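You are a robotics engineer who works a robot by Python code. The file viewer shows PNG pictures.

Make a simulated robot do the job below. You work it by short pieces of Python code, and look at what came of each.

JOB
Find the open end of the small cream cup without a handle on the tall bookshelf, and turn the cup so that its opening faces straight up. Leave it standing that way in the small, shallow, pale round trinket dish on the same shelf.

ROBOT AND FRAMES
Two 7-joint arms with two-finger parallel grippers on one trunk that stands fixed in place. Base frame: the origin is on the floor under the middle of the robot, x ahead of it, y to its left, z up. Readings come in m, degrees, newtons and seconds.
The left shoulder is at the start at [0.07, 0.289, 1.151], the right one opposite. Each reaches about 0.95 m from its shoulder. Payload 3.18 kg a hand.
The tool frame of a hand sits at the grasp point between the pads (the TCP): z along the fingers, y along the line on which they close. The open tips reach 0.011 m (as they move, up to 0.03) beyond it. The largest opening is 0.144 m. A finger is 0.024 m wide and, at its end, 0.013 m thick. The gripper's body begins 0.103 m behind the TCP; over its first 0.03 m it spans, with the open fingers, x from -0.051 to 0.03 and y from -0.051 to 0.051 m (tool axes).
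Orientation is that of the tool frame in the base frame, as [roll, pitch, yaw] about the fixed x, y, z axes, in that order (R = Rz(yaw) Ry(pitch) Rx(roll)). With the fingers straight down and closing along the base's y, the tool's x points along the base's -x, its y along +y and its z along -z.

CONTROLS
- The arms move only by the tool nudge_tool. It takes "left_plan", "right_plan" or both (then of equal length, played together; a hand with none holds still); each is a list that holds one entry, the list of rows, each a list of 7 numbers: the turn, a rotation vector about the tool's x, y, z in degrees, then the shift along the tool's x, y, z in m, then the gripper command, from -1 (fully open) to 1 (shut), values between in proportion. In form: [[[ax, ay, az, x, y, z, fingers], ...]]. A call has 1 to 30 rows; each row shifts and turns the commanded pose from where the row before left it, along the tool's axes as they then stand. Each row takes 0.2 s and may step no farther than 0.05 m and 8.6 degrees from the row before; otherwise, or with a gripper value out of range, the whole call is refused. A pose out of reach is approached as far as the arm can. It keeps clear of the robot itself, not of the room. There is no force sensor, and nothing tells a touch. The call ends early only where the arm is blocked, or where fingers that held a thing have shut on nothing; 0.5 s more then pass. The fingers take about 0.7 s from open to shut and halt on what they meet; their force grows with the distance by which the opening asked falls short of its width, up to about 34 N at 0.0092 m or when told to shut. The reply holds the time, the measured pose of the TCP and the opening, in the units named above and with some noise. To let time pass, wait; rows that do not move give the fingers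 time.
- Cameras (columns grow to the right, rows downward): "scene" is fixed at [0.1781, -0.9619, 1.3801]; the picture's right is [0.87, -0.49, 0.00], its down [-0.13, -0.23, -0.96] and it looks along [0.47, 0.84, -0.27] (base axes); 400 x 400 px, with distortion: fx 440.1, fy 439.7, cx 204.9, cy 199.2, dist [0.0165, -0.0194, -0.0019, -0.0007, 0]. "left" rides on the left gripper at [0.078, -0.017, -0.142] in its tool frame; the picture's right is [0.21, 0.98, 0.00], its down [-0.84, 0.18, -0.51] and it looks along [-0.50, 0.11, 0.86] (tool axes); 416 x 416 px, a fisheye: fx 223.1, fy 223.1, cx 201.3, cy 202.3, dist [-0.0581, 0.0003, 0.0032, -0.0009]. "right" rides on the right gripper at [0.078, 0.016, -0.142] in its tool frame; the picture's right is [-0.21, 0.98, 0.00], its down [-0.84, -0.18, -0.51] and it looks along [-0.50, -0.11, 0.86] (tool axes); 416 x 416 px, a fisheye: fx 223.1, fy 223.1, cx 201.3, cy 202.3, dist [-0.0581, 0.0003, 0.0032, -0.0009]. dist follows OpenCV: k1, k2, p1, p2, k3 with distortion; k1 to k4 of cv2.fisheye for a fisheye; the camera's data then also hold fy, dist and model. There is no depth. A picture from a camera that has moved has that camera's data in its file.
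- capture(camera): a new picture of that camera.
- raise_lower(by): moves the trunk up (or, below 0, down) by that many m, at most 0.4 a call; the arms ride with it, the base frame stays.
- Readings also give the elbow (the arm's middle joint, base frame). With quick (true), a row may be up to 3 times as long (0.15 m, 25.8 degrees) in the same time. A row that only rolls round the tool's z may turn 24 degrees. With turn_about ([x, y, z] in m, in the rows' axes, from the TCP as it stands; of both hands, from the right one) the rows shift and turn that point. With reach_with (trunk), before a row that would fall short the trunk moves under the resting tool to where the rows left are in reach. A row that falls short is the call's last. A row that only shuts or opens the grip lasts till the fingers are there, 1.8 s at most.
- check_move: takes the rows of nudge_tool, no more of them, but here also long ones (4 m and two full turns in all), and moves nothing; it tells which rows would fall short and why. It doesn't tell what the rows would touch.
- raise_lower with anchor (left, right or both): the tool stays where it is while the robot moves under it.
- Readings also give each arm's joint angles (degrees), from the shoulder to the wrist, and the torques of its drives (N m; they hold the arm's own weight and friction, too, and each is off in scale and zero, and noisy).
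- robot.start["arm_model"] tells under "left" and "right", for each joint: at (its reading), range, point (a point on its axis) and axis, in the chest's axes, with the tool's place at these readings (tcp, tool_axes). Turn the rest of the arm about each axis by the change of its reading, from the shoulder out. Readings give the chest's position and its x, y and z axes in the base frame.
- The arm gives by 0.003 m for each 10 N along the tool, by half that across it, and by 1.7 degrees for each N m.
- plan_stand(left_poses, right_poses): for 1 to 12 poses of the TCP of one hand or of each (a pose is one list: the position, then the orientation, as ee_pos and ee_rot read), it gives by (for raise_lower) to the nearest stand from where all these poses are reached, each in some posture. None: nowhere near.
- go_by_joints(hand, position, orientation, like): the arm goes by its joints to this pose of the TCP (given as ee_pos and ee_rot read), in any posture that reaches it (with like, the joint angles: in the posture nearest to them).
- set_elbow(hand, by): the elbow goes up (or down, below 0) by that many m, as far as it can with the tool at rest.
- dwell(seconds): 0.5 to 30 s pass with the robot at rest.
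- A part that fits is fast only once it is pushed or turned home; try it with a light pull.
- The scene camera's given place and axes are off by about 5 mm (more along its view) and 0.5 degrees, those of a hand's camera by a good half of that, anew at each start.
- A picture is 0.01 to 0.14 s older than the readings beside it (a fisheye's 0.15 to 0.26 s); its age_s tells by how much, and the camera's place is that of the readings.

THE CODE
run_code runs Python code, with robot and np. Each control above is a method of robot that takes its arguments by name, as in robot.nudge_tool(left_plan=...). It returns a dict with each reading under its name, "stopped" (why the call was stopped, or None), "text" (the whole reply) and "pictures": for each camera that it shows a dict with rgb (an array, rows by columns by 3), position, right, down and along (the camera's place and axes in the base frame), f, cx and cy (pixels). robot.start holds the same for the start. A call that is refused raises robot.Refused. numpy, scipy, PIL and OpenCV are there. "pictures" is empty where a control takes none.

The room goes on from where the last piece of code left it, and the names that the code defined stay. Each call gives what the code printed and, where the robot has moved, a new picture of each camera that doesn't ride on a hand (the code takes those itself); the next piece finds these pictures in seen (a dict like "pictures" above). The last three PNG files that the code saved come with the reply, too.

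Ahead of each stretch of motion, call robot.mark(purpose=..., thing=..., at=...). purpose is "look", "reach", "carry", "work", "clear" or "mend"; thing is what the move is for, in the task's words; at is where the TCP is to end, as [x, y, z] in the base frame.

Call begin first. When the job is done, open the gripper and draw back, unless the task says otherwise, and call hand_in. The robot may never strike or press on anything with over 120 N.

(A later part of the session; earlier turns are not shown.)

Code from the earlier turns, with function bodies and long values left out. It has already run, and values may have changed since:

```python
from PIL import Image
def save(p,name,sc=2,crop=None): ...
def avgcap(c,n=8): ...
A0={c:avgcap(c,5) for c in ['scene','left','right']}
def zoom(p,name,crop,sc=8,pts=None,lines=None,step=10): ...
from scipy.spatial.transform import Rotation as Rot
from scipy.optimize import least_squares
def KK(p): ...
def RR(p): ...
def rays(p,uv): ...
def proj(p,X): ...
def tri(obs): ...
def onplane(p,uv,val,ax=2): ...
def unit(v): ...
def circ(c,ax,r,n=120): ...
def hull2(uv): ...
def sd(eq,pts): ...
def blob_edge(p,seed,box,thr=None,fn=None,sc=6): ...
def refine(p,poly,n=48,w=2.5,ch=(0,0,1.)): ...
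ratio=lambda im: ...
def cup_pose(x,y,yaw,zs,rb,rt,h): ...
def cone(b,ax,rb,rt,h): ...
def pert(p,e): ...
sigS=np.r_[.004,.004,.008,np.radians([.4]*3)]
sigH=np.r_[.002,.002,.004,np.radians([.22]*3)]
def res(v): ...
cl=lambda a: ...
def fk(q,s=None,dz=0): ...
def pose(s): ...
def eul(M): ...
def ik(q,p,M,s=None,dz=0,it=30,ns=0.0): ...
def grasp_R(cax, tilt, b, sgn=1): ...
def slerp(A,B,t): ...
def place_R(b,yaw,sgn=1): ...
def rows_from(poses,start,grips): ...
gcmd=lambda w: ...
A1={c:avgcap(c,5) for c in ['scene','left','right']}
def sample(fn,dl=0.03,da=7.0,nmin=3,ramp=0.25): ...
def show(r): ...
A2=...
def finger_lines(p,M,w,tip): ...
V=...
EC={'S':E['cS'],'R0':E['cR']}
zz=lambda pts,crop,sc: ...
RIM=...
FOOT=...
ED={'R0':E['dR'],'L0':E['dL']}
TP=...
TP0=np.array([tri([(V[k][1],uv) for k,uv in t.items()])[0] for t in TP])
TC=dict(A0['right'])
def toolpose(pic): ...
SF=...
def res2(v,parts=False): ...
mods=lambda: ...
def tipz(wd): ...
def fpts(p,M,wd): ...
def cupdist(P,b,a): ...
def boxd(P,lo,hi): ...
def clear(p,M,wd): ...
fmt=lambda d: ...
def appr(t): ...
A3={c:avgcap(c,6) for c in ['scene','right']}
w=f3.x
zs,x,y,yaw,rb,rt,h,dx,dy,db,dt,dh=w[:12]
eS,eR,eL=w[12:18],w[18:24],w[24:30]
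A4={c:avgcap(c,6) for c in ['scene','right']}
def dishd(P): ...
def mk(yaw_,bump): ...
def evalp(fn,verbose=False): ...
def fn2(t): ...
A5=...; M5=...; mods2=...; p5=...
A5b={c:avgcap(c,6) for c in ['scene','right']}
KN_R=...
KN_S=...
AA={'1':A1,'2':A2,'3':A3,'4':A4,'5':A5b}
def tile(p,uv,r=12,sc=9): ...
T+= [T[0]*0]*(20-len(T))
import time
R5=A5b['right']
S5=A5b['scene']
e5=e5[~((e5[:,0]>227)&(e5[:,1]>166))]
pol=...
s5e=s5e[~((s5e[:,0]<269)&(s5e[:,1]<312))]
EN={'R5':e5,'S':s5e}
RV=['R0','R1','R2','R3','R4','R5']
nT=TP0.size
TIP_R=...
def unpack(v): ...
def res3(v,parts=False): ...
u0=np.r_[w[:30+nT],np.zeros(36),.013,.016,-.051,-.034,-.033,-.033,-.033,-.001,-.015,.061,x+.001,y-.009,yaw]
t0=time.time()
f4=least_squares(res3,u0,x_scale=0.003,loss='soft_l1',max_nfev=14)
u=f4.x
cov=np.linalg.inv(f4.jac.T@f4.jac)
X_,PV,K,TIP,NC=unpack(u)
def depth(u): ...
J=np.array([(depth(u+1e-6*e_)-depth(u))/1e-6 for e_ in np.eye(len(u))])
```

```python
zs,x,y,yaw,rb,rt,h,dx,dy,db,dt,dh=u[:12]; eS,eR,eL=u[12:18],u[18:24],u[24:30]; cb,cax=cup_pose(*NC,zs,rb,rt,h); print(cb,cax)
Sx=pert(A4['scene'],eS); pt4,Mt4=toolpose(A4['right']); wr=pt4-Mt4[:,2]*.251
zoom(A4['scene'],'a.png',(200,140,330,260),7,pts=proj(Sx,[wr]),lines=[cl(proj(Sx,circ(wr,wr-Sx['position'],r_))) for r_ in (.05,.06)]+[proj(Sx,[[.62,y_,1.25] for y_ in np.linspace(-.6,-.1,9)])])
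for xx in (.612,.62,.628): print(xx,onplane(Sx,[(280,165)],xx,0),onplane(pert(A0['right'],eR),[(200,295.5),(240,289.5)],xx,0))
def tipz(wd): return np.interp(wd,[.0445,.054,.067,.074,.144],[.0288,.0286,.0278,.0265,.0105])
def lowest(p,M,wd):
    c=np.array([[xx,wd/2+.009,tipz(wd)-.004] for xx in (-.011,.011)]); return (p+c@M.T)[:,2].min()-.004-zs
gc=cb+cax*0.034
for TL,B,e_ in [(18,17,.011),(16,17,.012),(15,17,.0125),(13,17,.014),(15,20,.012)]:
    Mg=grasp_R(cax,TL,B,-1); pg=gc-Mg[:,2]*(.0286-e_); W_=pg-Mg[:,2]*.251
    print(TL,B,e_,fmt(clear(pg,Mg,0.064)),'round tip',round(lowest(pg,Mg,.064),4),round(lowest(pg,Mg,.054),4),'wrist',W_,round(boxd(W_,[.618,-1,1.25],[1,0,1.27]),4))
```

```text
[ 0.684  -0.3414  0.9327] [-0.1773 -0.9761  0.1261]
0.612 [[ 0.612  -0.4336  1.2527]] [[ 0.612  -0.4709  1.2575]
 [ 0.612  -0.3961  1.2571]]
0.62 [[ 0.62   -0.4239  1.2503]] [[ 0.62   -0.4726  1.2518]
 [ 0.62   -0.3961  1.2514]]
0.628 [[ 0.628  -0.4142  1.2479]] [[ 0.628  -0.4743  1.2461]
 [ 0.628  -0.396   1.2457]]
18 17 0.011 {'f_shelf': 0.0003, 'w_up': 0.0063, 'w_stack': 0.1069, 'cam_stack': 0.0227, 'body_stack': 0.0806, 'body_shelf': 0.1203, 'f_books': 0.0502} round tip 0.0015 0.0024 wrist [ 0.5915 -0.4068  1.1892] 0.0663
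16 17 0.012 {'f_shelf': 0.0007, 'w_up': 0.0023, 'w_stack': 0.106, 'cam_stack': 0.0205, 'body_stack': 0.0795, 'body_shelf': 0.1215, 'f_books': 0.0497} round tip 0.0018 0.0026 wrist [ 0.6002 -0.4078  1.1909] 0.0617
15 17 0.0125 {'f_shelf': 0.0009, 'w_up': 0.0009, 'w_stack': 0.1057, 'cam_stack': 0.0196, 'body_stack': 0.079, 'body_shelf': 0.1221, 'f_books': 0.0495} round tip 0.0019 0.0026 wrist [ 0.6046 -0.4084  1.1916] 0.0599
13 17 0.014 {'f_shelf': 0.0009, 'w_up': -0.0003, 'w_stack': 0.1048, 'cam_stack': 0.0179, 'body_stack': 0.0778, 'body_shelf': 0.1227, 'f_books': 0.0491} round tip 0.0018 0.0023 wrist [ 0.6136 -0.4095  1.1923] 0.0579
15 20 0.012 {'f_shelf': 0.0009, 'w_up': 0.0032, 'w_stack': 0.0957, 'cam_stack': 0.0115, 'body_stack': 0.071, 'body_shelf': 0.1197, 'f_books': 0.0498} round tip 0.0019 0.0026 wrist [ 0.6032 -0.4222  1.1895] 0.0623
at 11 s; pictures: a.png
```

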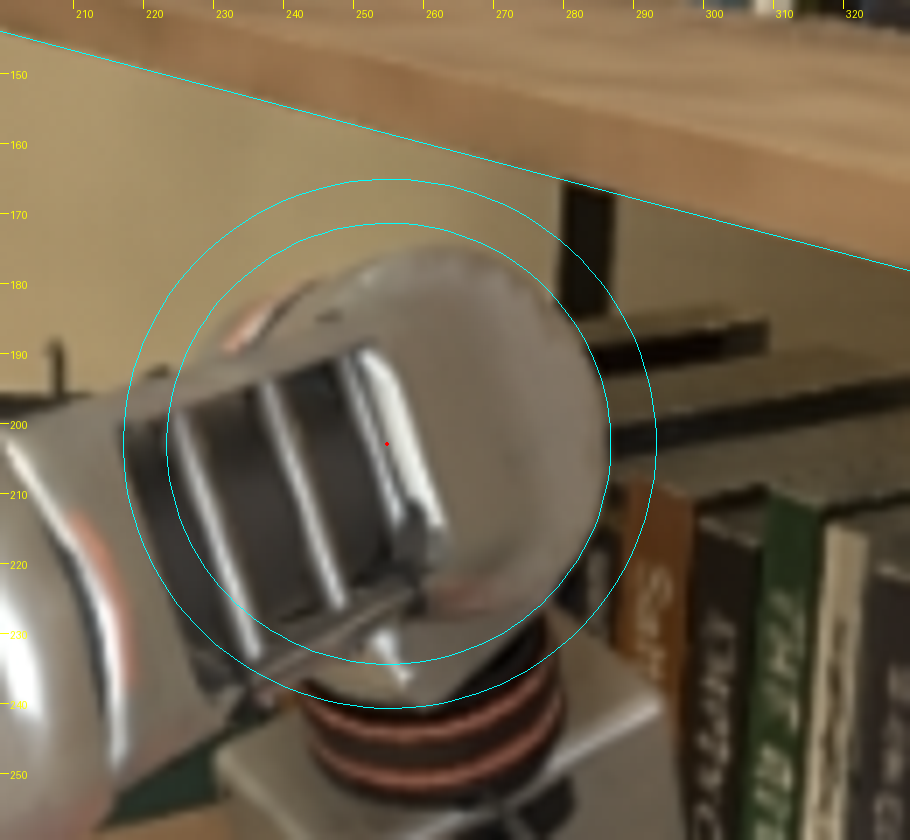

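```python
TL,B,e_=16,17,.012
Mg=grasp_R(cax,TL,B,-1); pg=gc-Mg[:,2]*(.0286-e_)
pt5,Mt5=toolpose(pert(R5,PV[5])); print(pt5-p5,np.degrees(Rot.from_matrix(M5.T@Mt5).as_rotvec()))
off0=Mt5.T@(pt5-gc); off1=Mg.T@(pg-gc); print(off0,off1)
def appr2(t):
    M=slerp(Mt5,Mg,t); k=1-(1-t)**2.2
    return gc+M@(off0+(off1-off0)*np.array([k,k,t**1.15])),M
poses,s=sample(appr2,dl=0.014,da=6.5,ramp=0.35)
wup=lambda p,M:boxd(p-M[:,2]*.251,[.618,-1,1.25],[1,0,1.27])-.05
print(round(cupdist(fpts(pt5,Mt5,0.067),cb,cax).min(),4))
for p,M in poses: print(p,'cup',round(cupdist(fpts(p,M,0.066),cb,cax).min(),4),round(cupdist(fpts(p,M,0.045),cb,cax).min(),4),'tip',round(lowest(p,M,.066),4),'wrist',round(wup(p,M),4),'cam',round(clear(p,M,.066)['cam_stack'],4))
rows=rows_from(poses,(pt5,Mt5),[gcmd(0.066)]*len(poses)); print(robot.check_move(right_plan=[rows])['text'])
```

```text
[-0.0005  0.0021  0.0009] [-0.106  -0.0386  0.0845]
[-0.0212 -0.037  -0.0599] [-0.      0.     -0.0166]
0.0062
[ 0.6482 -0.3529  0.9993] cup 0.0056 0.0049 tip 0.0362 wrist 0.1143 cam 0.0594
[ 0.6501 -0.3559  0.9972] cup 0.0034 0.0024 tip 0.0344 wrist 0.1086 cam 0.0562
[ 0.653  -0.3604  0.9935] cup -0.0005 -0.0011 tip 0.0313 wrist 0.0992 cam 0.0511
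[ 0.6564 -0.3656  0.9882] cup -0.0043 -0.0065 tip 0.027 wrist 0.0863 cam 0.0448
[ 0.6598 -0.3704  0.9817] cup -0.0058 -0.0118 tip 0.0222 wrist 0.0712 cam 0.0383
[ 0.6627 -0.3738  0.9755] cup -0.0045 -0.0134 tip 0.0174 wrist 0.0563 cam 0.0329
[ 0.6653 -0.3759  0.9694] cup -0.0014 -0.0114 tip 0.0126 wrist 0.0419 cam 0.0285
[ 0.6678 -0.3769  0.9636] cup 0.0022 -0.0079 tip 0.0084 wrist 0.0287 cam 0.025
[ 0.6701 -0.3771  0.9588] cup 0.0038 -0.0065 tip 0.0053 wrist 0.0194 cam 0.0226
[ 0.6718 -0.3769  0.9554] cup 0.005 -0.0053 tip 0.0032 wrist 0.0144 cam 0.0213
[ 0.6728 -0.3767  0.9534] cup 0.0056 -0.0049 tip 0.002 wrist 0.0123 cam 0.0207
[ 0.6731 -0.3767  0.9527] cup 0.0056 -0.0048 tip 0.0016 wrist 0.0117 cam 0.0205
every row is in reach
at 11 s; pictures: scene
```

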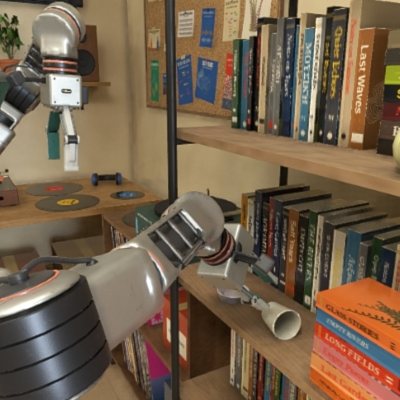

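```python
def mk2(a,b,d):
    def f(t):
        M=slerp(Mt5,Mg,t**d); k=1-(1-t)**a
        return gc+M@(off0+(off1-off0)*np.array([t,k,t**b])),M
    return f
best=[]
for a in (2.5,3.5,5):
  for b in (1.3,1.7,2.2):
    for d in (1,1.3,1.7):
        f=mk2(a,b,d); ps=[f(t) for t in np.linspace(0,1,41)]
        best.append((round(min(cupdist(fpts(p,M,.066),cb,cax).min() for p,M in ps),4),round(min(wup(p,M) for p,M in ps),4),round(min(lowest(p,M,.066) for p,M in ps),4),round(sum(np.linalg.norm(x[0]-y[0]) for x,y in zip(ps,ps[1:])),3),a,b,d))
for r_ in sorted(best,reverse=True)[:16]: print([float(x) for x in r_])
```

```text
[0.0046, 0.0117, 0.0016, 0.068, 5.0, 2.2, 1.0]
[0.0045, 0.0117, 0.0016, 0.066, 5.0, 1.7, 1.0]
[0.0044, 0.0117, 0.0016, 0.065, 3.5, 2.2, 1.0]
[0.0041, 0.0117, 0.0016, 0.072, 5.0, 2.2, 1.3]
[0.004, 0.0117, 0.0016, 0.063, 3.5, 1.7, 1.0]
[0.0039, 0.0117, 0.0016, 0.07, 5.0, 1.7, 1.3]
[0.0039, 0.0117, 0.0016, 0.067, 3.5, 2.2, 1.3]
[0.0038, 0.0117, 0.0016, 0.065, 5.0, 1.3, 1.0]
[0.0035, 0.0117, 0.0016, 0.074, 5.0, 2.2, 1.7]
[0.0035, 0.0117, 0.0016, 0.063, 2.5, 2.2, 1.0]
[0.0034, 0.0117, 0.0016, 0.068, 5.0, 1.3, 1.3]
[0.0034, 0.0117, 0.0016, 0.066, 3.5, 1.7, 1.3]
[0.0033, 0.0117, 0.0016, 0.07, 3.5, 2.2, 1.7]
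[0.0032, 0.0117, 0.0016, 0.072, 5.0, 1.7, 1.7]
[0.0028, 0.0117, 0.0016, 0.07, 5.0, 1.3, 1.7]
[0.0028, 0.0117, 0.0016, 0.064, 2.5, 2.2, 1.3]
at 11 s; pictures: none, as the robot has not moved
```

```python
f_=mk2(4.5,2.2,1)
def appr3(t):
    p,M=f_(t); return p-M[:,2]*0.045*t*(1-t)**3,M
poses,s=sample(appr3,dl=0.014,da=6.5,ramp=0.35)
print([round(float(cupdist(fpts(p,M,0.066),cb,cax).min()),4) for p,M in poses],min(wup(p,M) for p,M in poses))
rows=rows_from(poses,(pt5,Mt5),[gcmd(0.066)]*len(poses))
robot.mark(purpose="mend",thing="small cream cup",at=[float(x) for x in pg])
last=robot.nudge_tool(right_plan=[rows]); show(last); s6=last; print(pg,eul(Mg))
A6={c:avgcap(c,6) for c in ['scene','right']}; p6,M6=pose(s6); pt6,Mt6=toolpose(A6['right']); print(pt6)
Sx=pert(A6['scene'],eS); Rx_=pert(A6['right'],eR)
def fit_in_tool(pic,b0,a0,mask=None,w_=3,free=True):
    tc=pert(TC,eR); e=refine(pic,hull2(proj(tc,cone(b0,a0,rb,rt,h)))[0],w=w_,n=80,ch=(.5,.5,0))
    if mask is not None: e=e[mask(e)]
    ax=lambda q:unit(Rot.from_rotvec([0,q[3],q[4]]).apply(a0))
    f=least_squares(lambda q:np.r_[sd(hull2(proj(tc,cone(b0+q[:3],ax(q),rb,rt,h)))[1],e)/.5,q[3:]/(0.3 if free else 0.01)],np.zeros(5),x_scale=.002,loss='soft_l1')
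    return b0+f.x[:3],ax(f.x),e,f.cost
b6,a6,e6,c6=fit_in_tool(A6['right'],Mt6.T@(cb-pt6),Mt6.T@cax,mask=lambda e:~((e[:,0]<172)&(e[:,1]>172)),free=False)
print('pred',Mt6.T@(cb-pt6),Mt6.T@cax,'fit',b6,a6,c6); s_=-b6[0]/a6[0]; print(s_,b6+s_*a6)
zoom(A6['scene'],'a.png',(225,265,315,355),10)
zoom(Rx_,'b.png',(110,110,310,290),5,pts=e6,lines=[cl(proj(Rx_,c)) for c in mods()])
save(A6['scene'],'c.png')
```

```text
[0.0067, 0.0072, 0.0085, 0.0101, 0.0103, 0.0087, 0.0064, 0.0047, 0.005, 0.0051, 0.0057, 0.0056] 0.011663893717621145
time: 13.9
right_ee_pos: [0.6746, -0.3783, 0.9527]
right_ee_rot: [-164.0, 9.2, -95.4]
right_gripper_width: 0.0656
right_joint angles: [-29.6, 128.2, 46.7, 95.1, -89.0, 75.1, 108.0]
right_joint torques: [26.71, 5.47, 12.24, -3.69, -0.23, -0.29, 0.14]
right_elbow: [0.3028, -0.5607, 1.2226]
right joints allow a turn about the tool's z of: [60.0, -280.0]
trunk travel left (down, up): [-0.158, 0.212]
chest position: [0.0912, 0.0008, 1.0792]
chest axes: [[0.9569, 0.0, -0.2905], [0.0, 1.0, -0.0002], [0.2905, 0.0002, 0.9569]] | stopped: None
[ 0.6731 -0.3767  0.9527] [-163.9231    9.1053  -95.6119]
[ 0.6741 -0.3773  0.9532]
pred [-0.0329  0.0009  0.0269] [ 0.9554  0.0037 -0.2952] fit [-0.0326 -0.0004  0.027 ] [ 0.9508  0.0081 -0.3096] 9.733548246591171
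0.03428811758503581 [ 0.     -0.0001  0.0164]
at 14 s; pictures: scene, a.png, b.png, c.png
```

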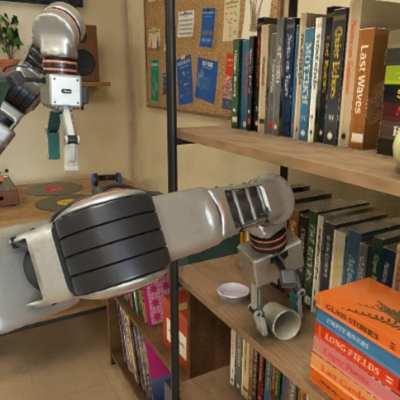

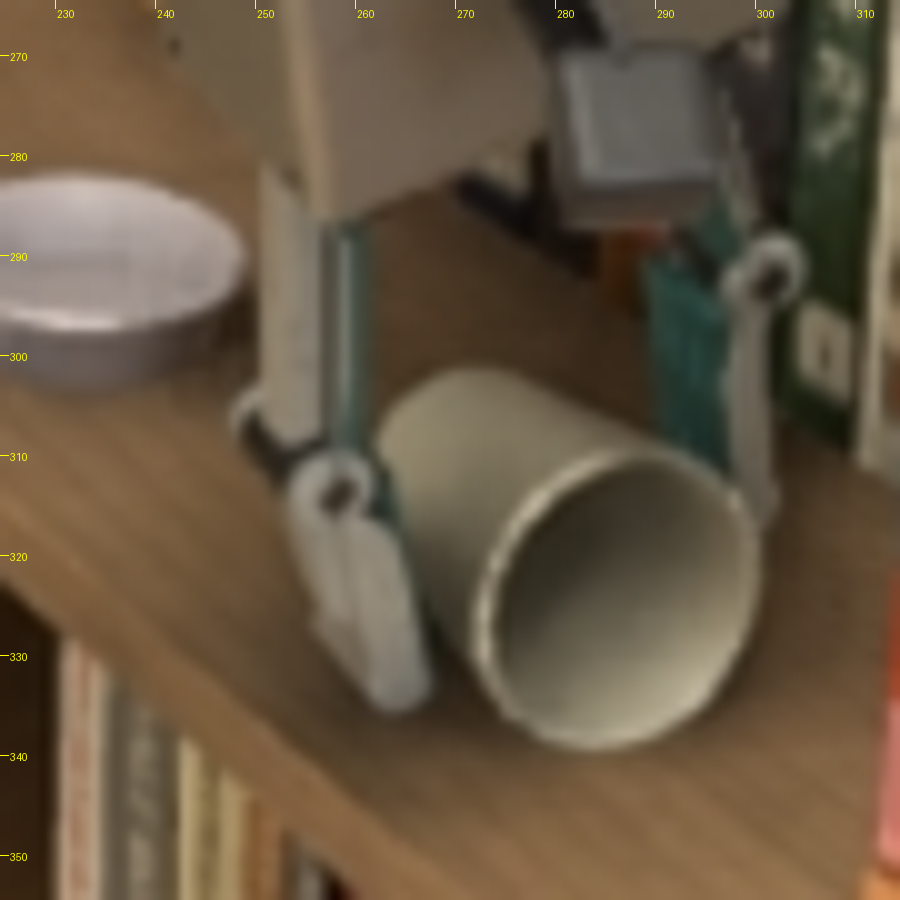

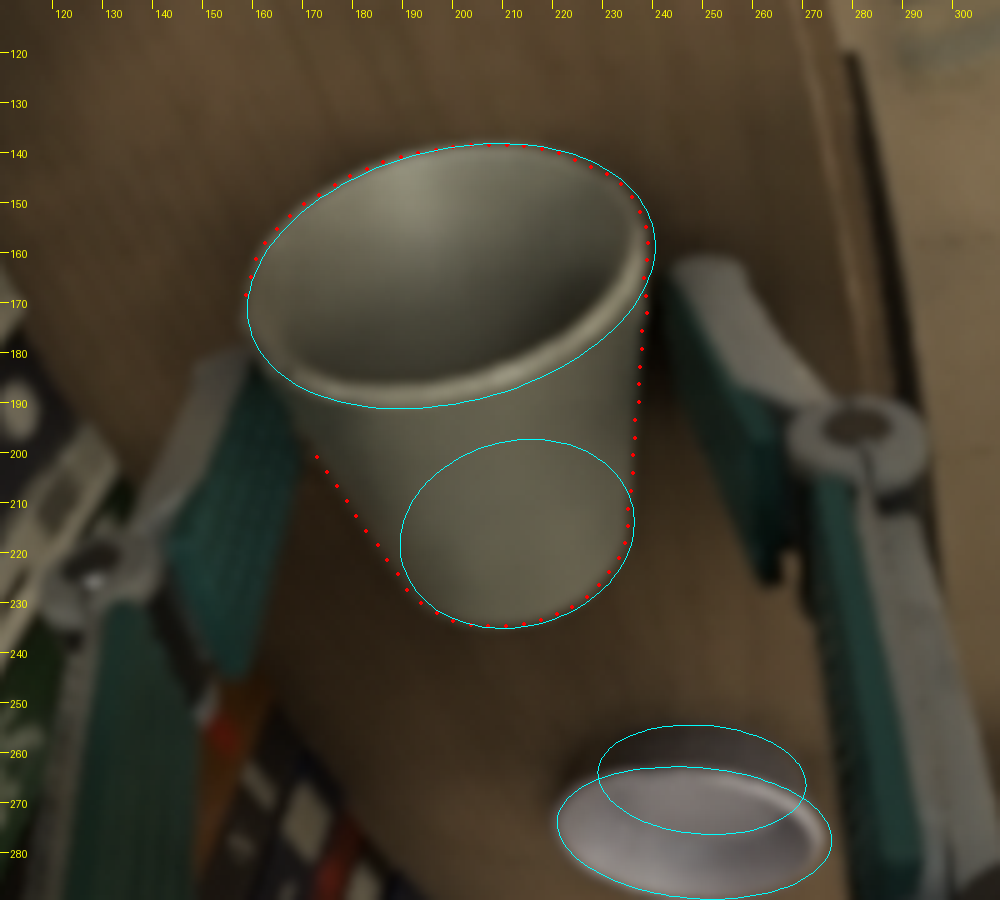

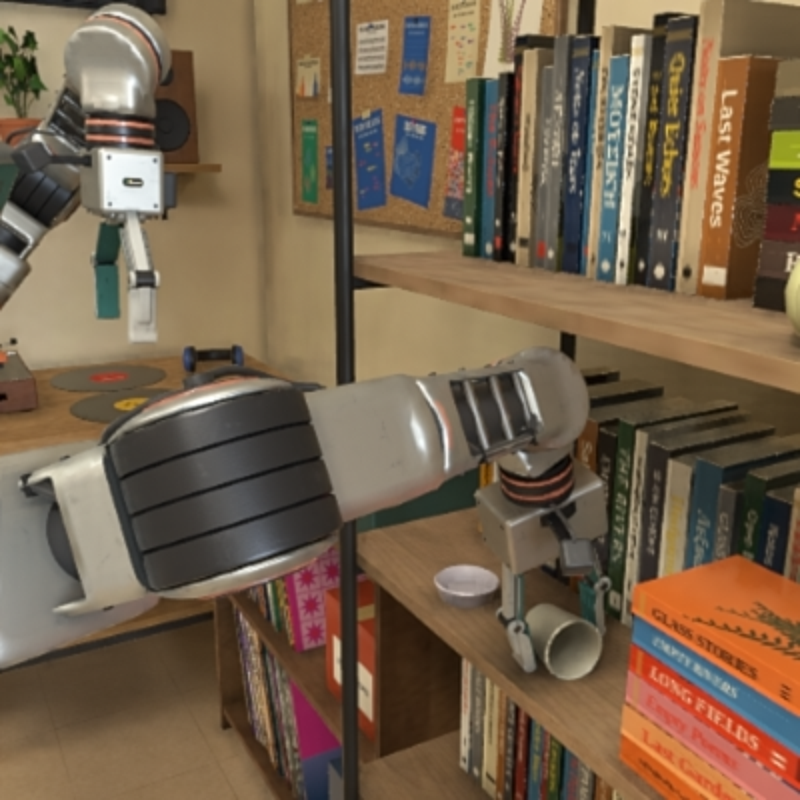

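```python
G=gcmd(0.0475)
bt,at_=b6,unit(a6+Mt6.T@cax); gt=bt+at_*0.034; CUPT=cone(bt,at_,rb,rt,h)
g0=pt6+Mt6@gt; Ml=Rot.from_rotvec(np.radians([-2,-8,4])).as_matrix()@Mt6
def lift(t):
    M=slerp(Mt6,Ml,t); return g0+np.array([-.005*t*t,.002*t*t,.015*(1-(1-t)**1.4)])-M@gt,M
poses=[lift(t) for t in (.15,.45,.8,1)]
for p,M in poses: print(round((p+CUPT@M.T)[:,2].min()-zs,4),round(lowest(p,M,.054),4),round(wup(p,M),4),round(clear(p,M,.054)['cam_stack'],4))
robot.mark(purpose="mend",thing="small cream cup",at=[float(x) for x in p6])
last=robot.nudge_tool(right_plan=[[[0,0,0,0,0,0,G]]]); print(last['right_gripper_width'],last['time'])
R7=avgcap('right',5); mask=lambda e:~(((e[:,0]<176)&(e[:,1]>172)&(e[:,1]<205)))
b7,a7,e7,c7=fit_in_tool(R7,bt,at_,mask=mask); print('closed',b7,a7,b7+a7*.046,c7)
if np.linalg.norm(b7+a7*.046-bt-at_*.046)<0.003:
    robot.mark(purpose="carry",thing="small cream cup",at=[float(x) for x in poses[-1][0]])
    last=robot.nudge_tool(right_plan=[rows_from(poses,(pt6,Mt6),[G]*4)]); show(last); s8=last
    A8={c:avgcap(c,6) for c in ['scene','right']}
    b8,a8,e8,c8=fit_in_tool(A8['right'],b7,a7,mask=mask); print('lifted',b8,a8,b8+a8*.046,c8)
    zoom(A8['scene'],'a.png',(225,265,315,355),10)
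    tc=pert(TC,eR); zoom(A8['right'],'b.png',(110,110,310,290),5,pts=e8,lines=[cl(proj(tc,c)) for c in (circ(b7,a7,rb),circ(b7+a7*h,a7,rt))])
```

```text
0.0032 0.0054 0.011 0.0201
0.0085 0.0096 0.0137 0.0232
0.0133 0.0131 0.0211 0.0277
0.0148 0.0138 0.0274 0.0305
0.053 14.4
closed [-0.033  -0.0002  0.0264] [ 0.9597  0.0071 -0.2809] [0.0112 0.0001 0.0135] 24.623871846364697
time: 15.6
right_ee_pos: [0.6663, -0.3757, 0.9657]
right_ee_rot: [-155.8, 7.8, -90.5]
right_gripper_width: 0.053
right_joint angles: [-26.4, 123.4, 47.2, 103.3, -96.2, 70.5, 111.7]
right_joint torques: [25.7, 5.34, 13.16, -3.47, -0.36, -0.51, 0.15]
right_elbow: [0.2746, -0.5774, 1.2208]
right joints allow a turn about the tool's z of: [60.0, -280.0]
trunk travel left (down, up): [-0.158, 0.212]
chest position: [0.0911, 0.0006, 1.0794]
chest axes: [[0.9571, 0.0, -0.2898], [0.0, 1.0, 0.0], [0.2898, 0.0, 0.9571]] | stopped: None
lifted [-0.0328  0.      0.0265] [ 0.9536  0.0022 -0.3011] [0.0111 0.0001 0.0126] 13.062343886597015
at 16 s; pictures: scene, a.png, b.png
```

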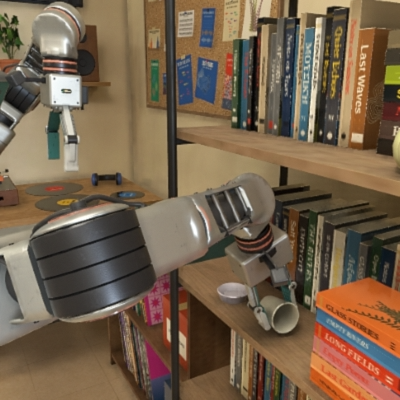

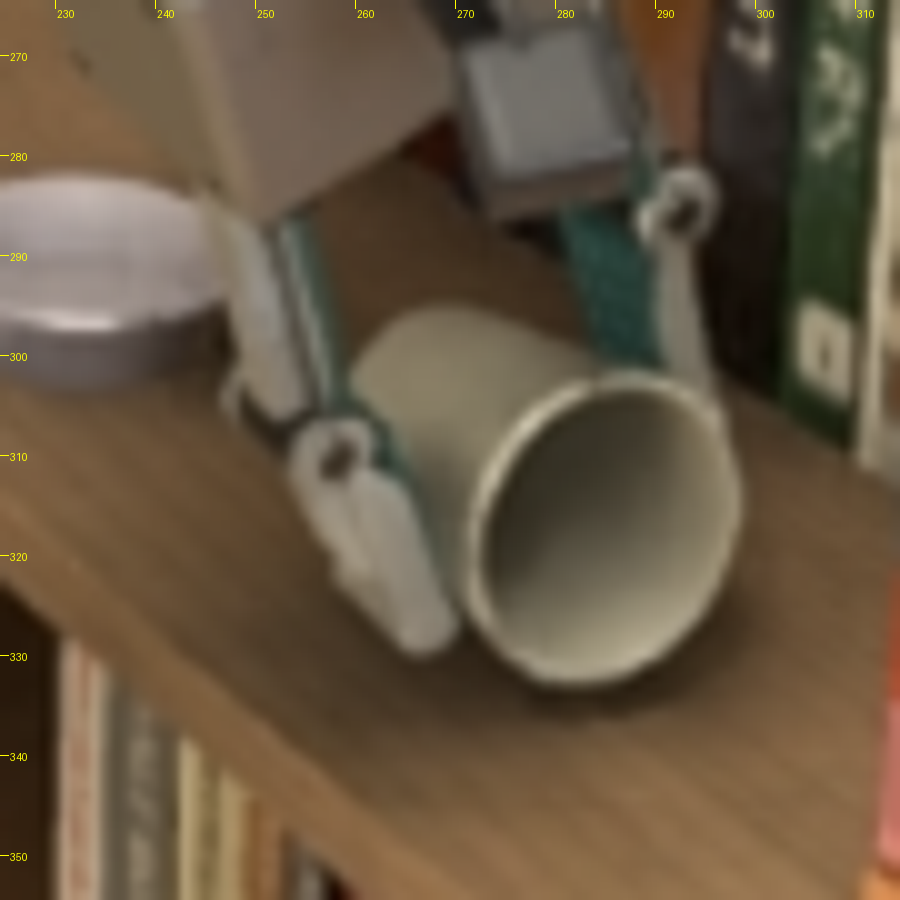

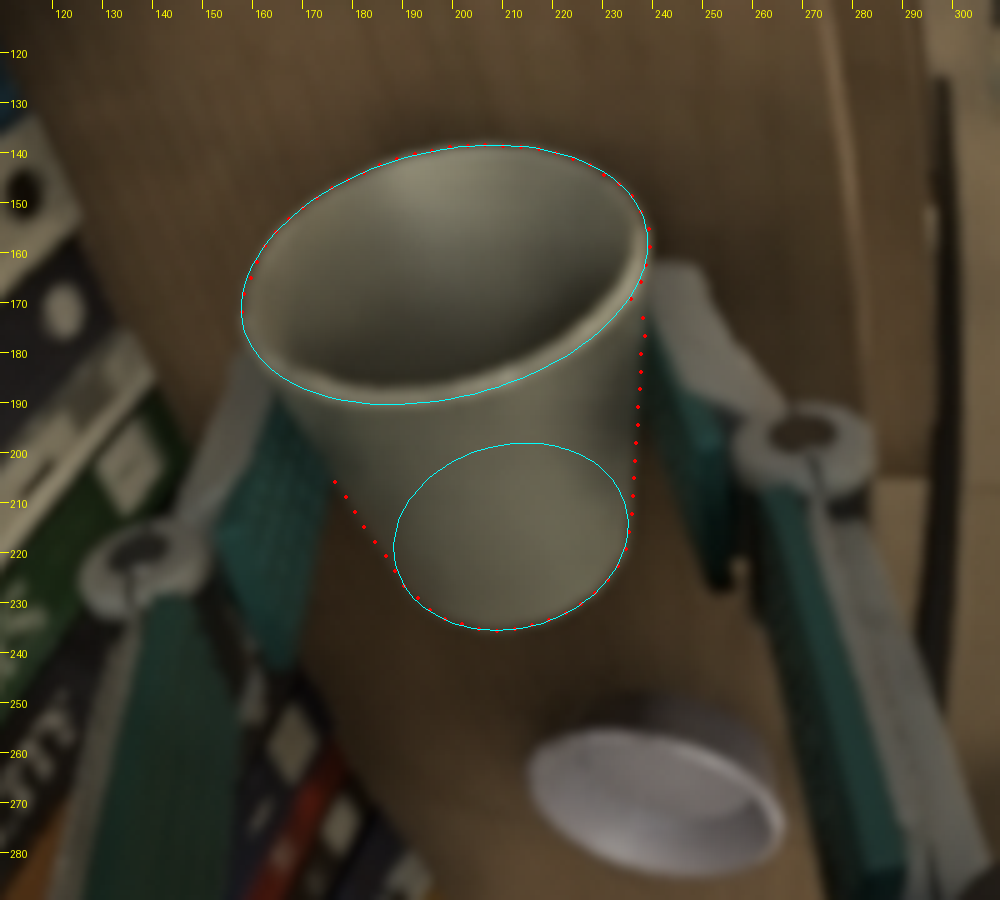

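```python
bt,at_=b8,unit([0.9545,0.002,-0.298]); gt=bt+at_*0.034; CUPT=cone(bt,at_,rb,rt,h); Bf=np.degrees(np.arcsin(-at_[2]))
p4,M4=toolpose(A8['right']); q4=np.array(last['right_joint angles'])
def mk(yaw_,bump):
    Mp=place_R(Bf,yaw_,-1); g0=p4+M4@gt; g3=np.array([dx,dy,zs+dh+0.012+0.034])
    g1=g0+[-0.008,0.012,0.036]; g2=g3+[-0.006,-0.06,0.02]
    def fn(t):
        g=(1-t)**3*g0+3*t*(1-t)**2*g1+3*t*t*(1-t)*g2+t**3*g3
        M=Rot.from_rotvec(np.radians(bump)*4*t*(1-t)).as_matrix()@slerp(M4,Mp,t)
        return g-M@gt,M
    return fn
for yaw_ in (50,54,58):
    for bump in ([0,0,0],[0,-3,0],[0,-6,0],[0,-9,0]):
        print(yaw_,bump,evalp(mk(yaw_,np.array(bump,float)))[1])
```

```text
50 [0, 0, 0] {'n': 29, 'err': np.float64(0.0), 'maxstep': np.float64(15.5), 'tot': np.float64(213.0), 'q': array([ -40.,  114.,   43.,  117., -145.,   -7.,   61.]), 'w_up': 0.0169, 'w_stack': 0.0942, 'cam_stack': 0.0306, 'body_shelf': 0.0508, 'dish': 0.012}
50 [0, -3, 0] {'n': 29, 'err': np.float64(0.0), 'maxstep': np.float64(17.5), 'tot': np.float64(219.0), 'q': array([ -42.,  113.,   45.,  117., -156.,   -6.,   71.]), 'w_up': 0.0171, 'w_stack': 0.0942, 'cam_stack': 0.0306, 'body_shelf': 0.0502, 'dish': 0.012}
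50 [0, -6, 0] {'n': 29, 'err': np.float64(0.0), 'maxstep': np.float64(17.5), 'tot': np.float64(225.0), 'q': array([ -44.,  113.,   47.,  117., -163.,   -6.,   78.]), 'w_up': 0.0172, 'w_stack': 0.0942, 'cam_stack': 0.0306, 'body_shelf': 0.0493, 'dish': 0.012}
50 [0, -9, 0] {'n': 29, 'err': np.float64(0.0001), 'maxstep': np.float64(17.5), 'tot': np.float64(236.0), 'q': array([ -44.,  113.,   47.,  117., -163.,   -6.,   78.]), 'w_up': 0.0173, 'w_stack': 0.0942, 'cam_stack': 0.0307, 'body_shelf': 0.048, 'dish': 0.012}
54 [0, 0, 0] {'n': 30, 'err': np.float64(0.0), 'maxstep': np.float64(11.0), 'tot': np.float64(206.0), 'q': array([ -32.,  120.,   30.,  113., -128.,  -19.,   52.]), 'w_up': 0.0169, 'w_stack': 0.0764, 'cam_stack': 0.0305, 'body_shelf': 0.0504, 'dish': 0.012}
54 [0, -3, 0] {'n': 30, 'err': np.float64(0.0), 'maxstep': np.float64(13.9), 'tot': np.float64(209.0), 'q': array([ -37.,  117.,   37.,  113., -143.,  -16.,   64.]), 'w_up': 0.017, 'w_stack': 0.0764, 'cam_stack': 0.0306, 'body_shelf': 0.0495, 'dish': 0.012}
54 [0, -6, 0] {'n': 30, 'err': np.float64(0.0), 'maxstep': np.float64(16.0), 'tot': np.float64(216.0), 'q': array([ -40.,  115.,   42.,  113., -155.,  -14.,   74.]), 'w_up': 0.0172, 'w_stack': 0.0764, 'cam_stack': 0.0306, 'body_shelf': 0.0484, 'dish': 0.012}
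54 [0, -9, 0] {'n': 30, 'err': np.float64(0.0), 'maxstep': np.float64(16.0), 'tot': np.float64(224.0), 'q': array([ -43.,  114.,   45.,  113., -163.,  -14.,   80.]), 'w_up': 0.0173, 'w_stack': 0.0764, 'cam_stack': 0.0306, 'body_shelf': 0.0468, 'dish': 0.012}
58 [0, 0, 0] {'n': 30, 'err': np.float64(0.0), 'maxstep': np.float64(15.9), 'tot': np.float64(228.0), 'q': array([ -26.,  130.,   17.,  110., -113.,  -35.,   49.]), 'w_up': 0.017, 'w_stack': 0.0588, 'cam_stack': 0.0305, 'body_shelf': 0.0497, 'dish': 0.012}
58 [0, -3, 0] {'n': 30, 'err': np.float64(0.0), 'maxstep': np.float64(9.6), 'tot': np.float64(208.0), 'q': array([ -31.,  123.,   26.,  110., -129.,  -27.,   58.]), 'w_up': 0.0171, 'w_stack': 0.0588, 'cam_stack': 0.0305, 'body_shelf': 0.0486, 'dish': 0.012}
58 [0, -6, 0] {'n': 31, 'err': np.float64(0.0), 'maxstep': np.float64(12.6), 'tot': np.float64(209.0), 'q': array([ -36.,  119.,   35.,  110., -145.,  -24.,   69.]), 'w_up': 0.0171, 'w_stack': 0.0588, 'cam_stack': 0.0305, 'body_shelf': 0.0472, 'dish': 0.012}
58 [0, -9, 0] {'n': 31, 'err': np.float64(0.0), 'maxstep': np.float64(14.4), 'tot': np.float64(215.0), 'q': array([ -41.,  116.,   42.,  110., -158.,  -22.,   79.]), 'w_up': 0.0172, 'w_stack': 0.0588, 'cam_stack': 0.0306, 'body_shelf': 0.0456, 'dish': 0.012}
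at 16 s; pictures: none, as the robot has not moved
```

```python
fn=mk(55,np.array([0,-1.5,0]))
poses,s=sample(fn,dl=0.02,da=7,ramp=0.18)
print([round(float((p+CUPT@M.T)[:,2].min()-zs),3) for p,M in poses],min(lowest(p,M,.054) for p,M in poses))
rows=rows_from(poses,(p4,M4),[G]*len(poses)); ck=robot.check_move(right_plan=[rows])['text']; print(len(rows),ck)
if 'every row' in ck and min(lowest(p,M,.054) for p,M in poses)>0.01:
    robot.mark(purpose="carry",thing="small cream cup",at=[float(x) for x in poses[-1][0]])
    last=robot.nudge_tool(right_plan=[rows]); show(last); s9=last; print(poses[-1][0],eul(poses[-1][1]))
    A9={c:avgcap(c,6) for c in ['scene','right','left']}; pt,Mt=toolpose(A9['right']); print(pt+Mt@bt,Mt@at_)
    for nm,c,e,crop,sc in [('a','scene',eS,(185,220,285,315),9),('b','right',eR,(130,120,290,280),6),('c','left',eL,(60,205,150,285),10)]:
        q=pert(A9[c],e); zoom(q,nm+'.png',crop,sc,lines=[cl(proj(q,c_)) for c_ in mods2(pt,Mt)])
```

```text
[0.015, 0.016, 0.018, 0.021, 0.024, 0.026, 0.028, 0.03, 0.032, 0.033, 0.033, 0.034, 0.034, 0.035, 0.035, 0.034, 0.034, 0.034, 0.033, 0.032, 0.032, 0.031, 0.03, 0.03, 0.03] 0.013576719292355488
25 every row is in reach
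time: 21.0
right_ee_pos: [0.6628, -0.2313, 0.979]
right_ee_rot: [179.6, -72.5, 55.5]
right_gripper_width: 0.053
right_joint angles: [-26.9, 121.2, 27.3, 113.0, -133.4, -21.0, 61.3]
right_joint torques: [23.6, 5.64, 13.25, -2.53, 0.5, -0.48, 0.09]
right_elbow: [0.2715, -0.5937, 1.196]
right joints allow a turn about the tool's z of: [130.0, -250.0]
trunk travel left (down, up): [-0.158, 0.212]
chest position: [0.0911, 0.0005, 1.0794]
chest axes: [[0.9571, 0.0, -0.2898], [0.0, 1.0, 0.0001], [0.2898, -0.0001, 0.9571]] | stopped: None
[ 0.6647 -0.2311  0.9802] [180.     -72.6614  55.    ]
[ 0.6696 -0.2179  0.9402] [0.0014 0.0042 1.    ]
at 21 s; pictures: scene, a.png, b.png, c.png
```

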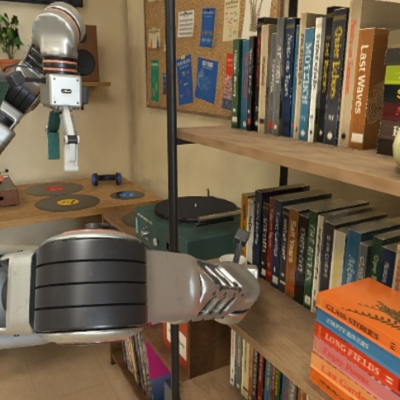

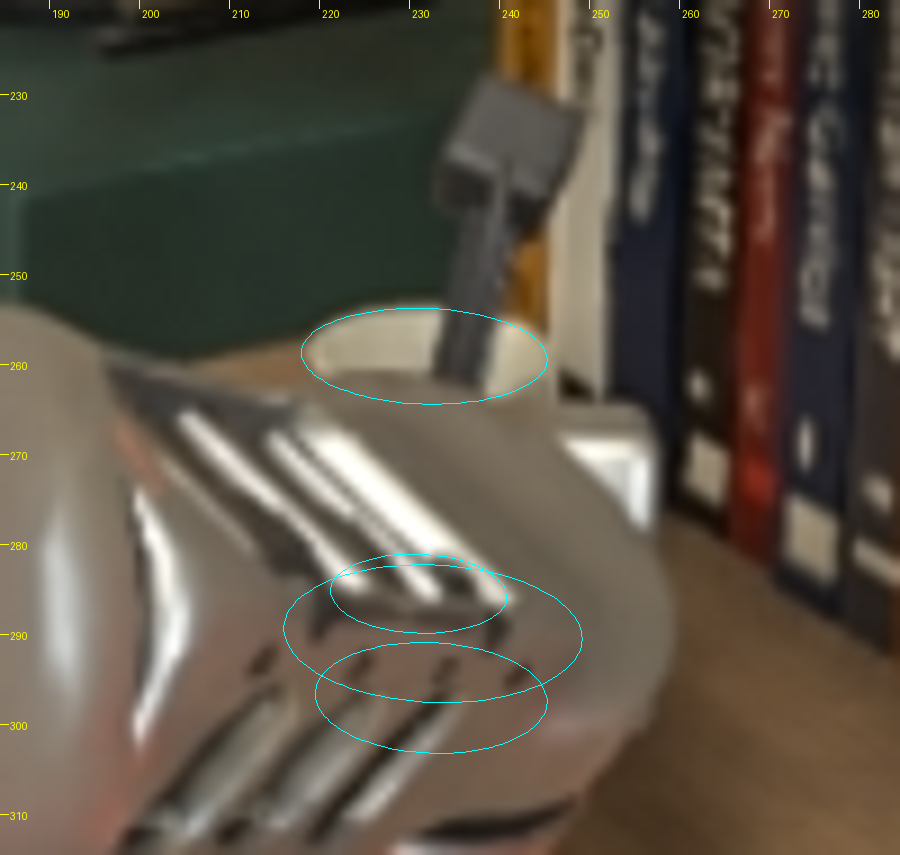

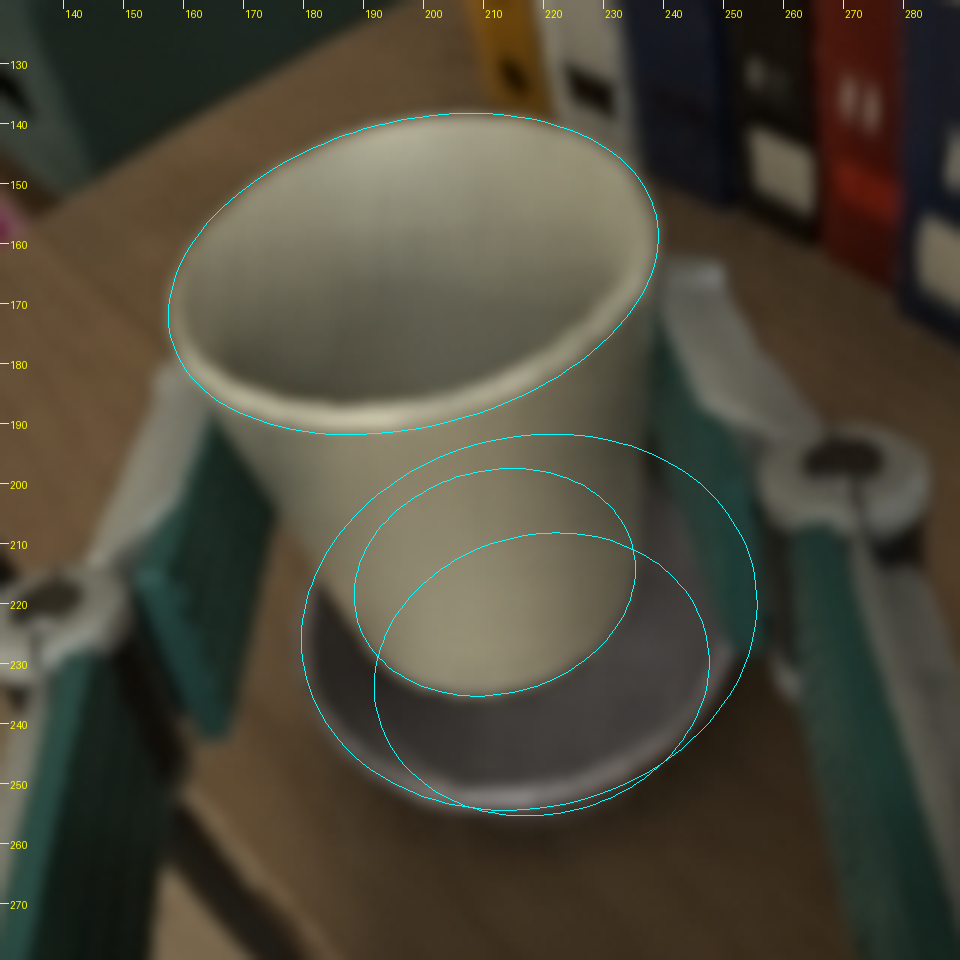

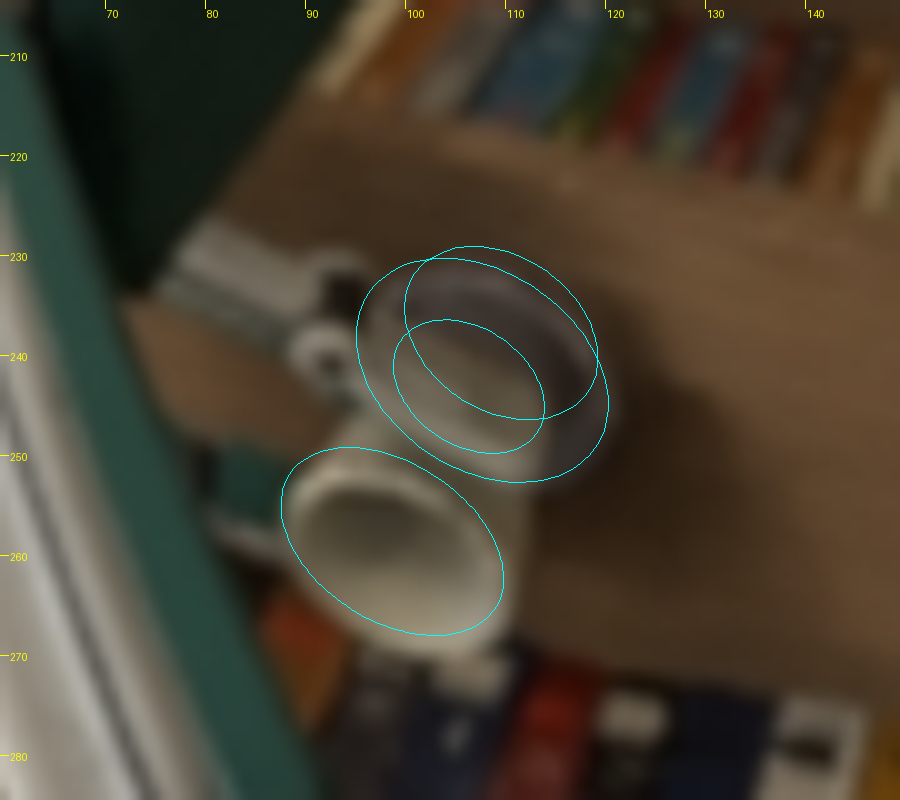

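```python
b9,a9,e9,c9=fit_in_tool(A9['right'],bt,at_,mask=lambda e:mask(e)&~((e[:,0]>215)&(e[:,1]<156))); print(b9,a9,Mt@a9,c9)
base0=pt+Mt@bt; tgt=np.array([dx,dy,zs+0.0032]); Me=Rot.from_rotvec(np.cross(Mt@at_,[0,0,1.])).as_matrix()@Mt
poses=[]
for tz,tx in [(.12,.35),(.36,.8),(.62,1),(.82,1),(.94,1),(1,1)]:
    M=slerp(Mt,Me,tx); poses.append((base0+(tgt-base0)*[tx,tx,tz]-M@bt,M))
print(fmt(clear(*poses[-1],.054)))
robot.mark(purpose="carry",thing="small cream cup",at=[float(x) for x in poses[-1][0]])
last=robot.nudge_tool(right_plan=[rows_from(poses,(pt,Mt),[G]*6)]); show(last); s10=last
A10={c:avgcap(c,6) for c in ['scene','right','left']}; pt,Mt=toolpose(A10['right']); print(pt+Mt@bt,Mt@at_)
b10,a10,e10,c10=fit_in_tool(A10['right'],bt,at_,mask=mask); print(b10,a10,c10)
for nm,c,e,crop,sc in [('b','right',eR,(130,120,290,280),6),('c','left',eL,(60,205,150,285),10)]:
    q=pert(A10[c],e); zoom(q,nm+'.png',crop,sc,lines=[cl(proj(q,c_)) for c_ in mods2(pt,Mt)] if c=='right' else None)
```

```text
[-0.0328 -0.0003  0.0267] [ 0.9493  0.0011 -0.3145] [-0.0092 -0.0095  0.9999] 17.81385719488588
{'f_shelf': 0.0223, 'w_up': 0.1793, 'w_stack': 0.0716, 'cam_stack': 0.1523, 'body_stack': 0.1074, 'body_shelf': 0.0245, 'f_books': 0.0598}
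time: 22.5
right_ee_pos: [0.6673, -0.2325, 0.9526]
right_ee_rot: [179.7, -72.6, 55.4]
right_gripper_width: 0.053
right_joint angles: [-32.9, 120.4, 30.6, 111.6, -131.8, -20.9, 56.8]
right_joint torques: [23.66, 5.07, 13.27, -2.1, 0.4, -0.56, 0.1]
right_elbow: [0.2795, -0.5912, 1.1791]
right joints allow a turn about the tool's z of: [130.0, -250.0]
trunk travel left (down, up): [-0.158, 0.212]
chest position: [0.0911, 0.0006, 1.0794]
chest axes: [[0.9571, 0.0, -0.2898], [0.0, 1.0, 0.0], [0.2898, 0.0, 0.9571]] | stopped: None
[ 0.6748 -0.219   0.9153] [0.0011 0.0028 1.    ]
[-0.0328 -0.0004  0.0269] [ 0.9492  0.0052 -0.3146] 29.487172839832855
at 22 s; pictures: scene, b.png, c.png
```

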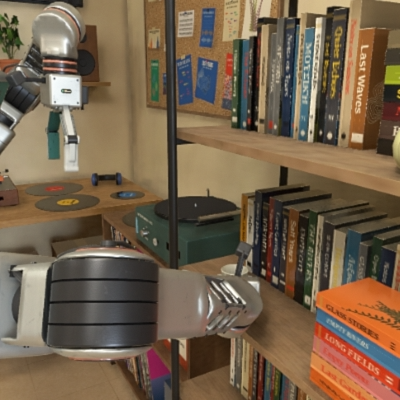

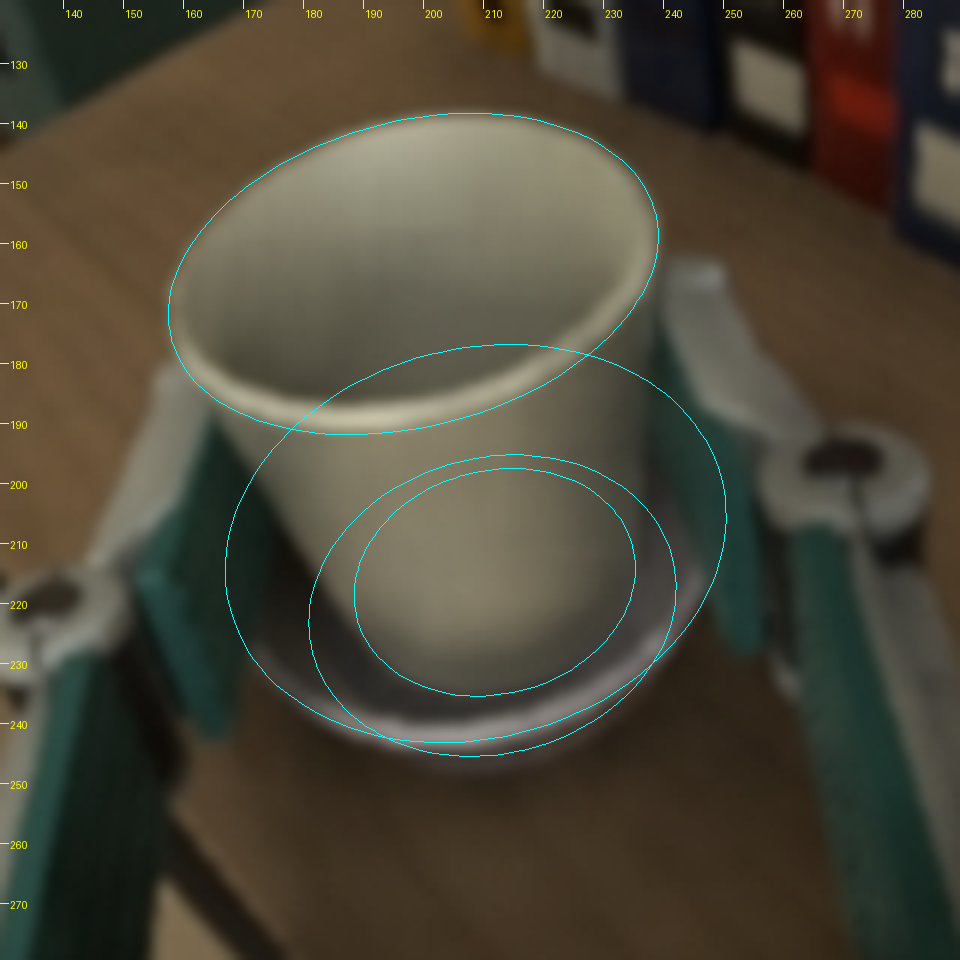

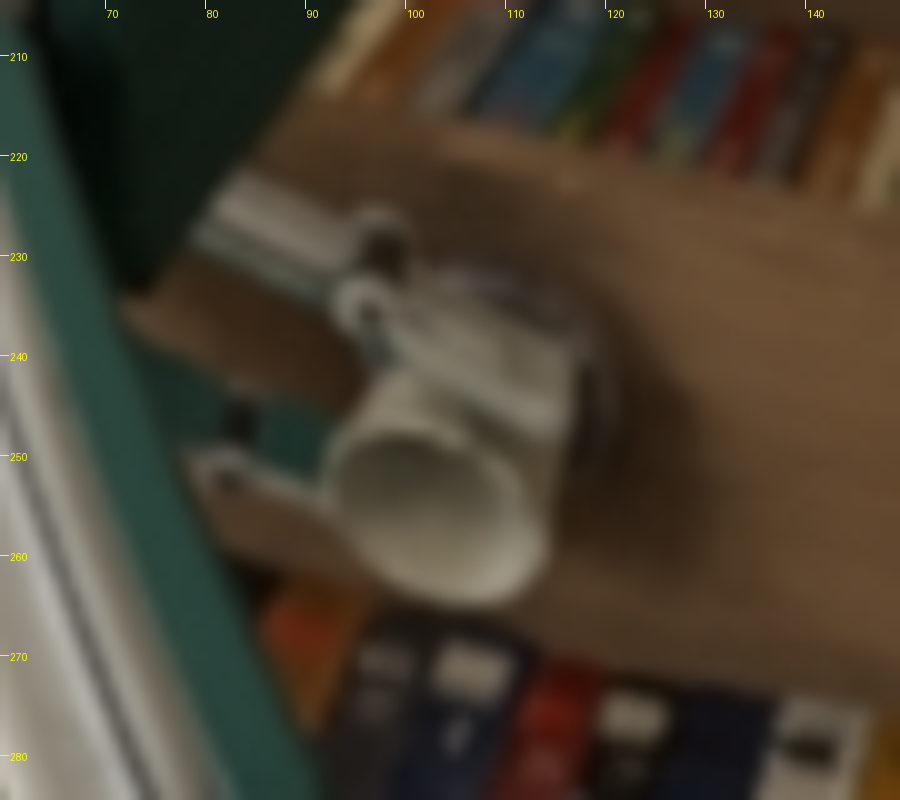

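```python
d=Mt.T@np.array([-0.001,-0.0005,-0.002])
robot.mark(purpose="carry",thing="small cream cup",at=[float(x) for x in pt+Mt@d])
last=robot.nudge_tool(right_plan=[[[0,0,0,*map(float,d),G]]]); show(last)
A11={c:avgcap(c,6) for c in ['right']}; pt,Mt=toolpose(A11['right']); print(pt+Mt@bt,Mt@at_)
q=pert(A11['right'],eR); zoom(q,'b.png',(130,120,290,280),6,lines=[cl(proj(q,c_)) for c_ in mods2(pt,Mt)])
```

```text
time: 23.0
right_ee_pos: [0.6665, -0.2338, 0.9525]
right_ee_rot: [179.5, -72.9, 55.5]
right_gripper_width: 0.053
right_joint angles: [-33.3, 120.0, 30.9, 111.7, -131.7, -20.8, 56.3]
right_joint torques: [21.09, 5.04, 10.87, -1.2, 0.09, -0.27, 0.11]
right_elbow: [0.2734, -0.5959, 1.1788]
right joints allow a turn about the tool's z of: [130.0, -250.0]
trunk travel left (down, up): [-0.158, 0.212]
chest position: [0.0907, 0.0005, 1.0796]
chest axes: [[0.9573, 0.0, -0.2891], [0.0, 1.0, 0.0001], [0.2891, -0.0001, 0.9573]] | stopped: None
[ 0.6747 -0.2193  0.9145] [-0.0009 -0.0006  1.    ]
at 23 s; pictures: scene, b.png
```

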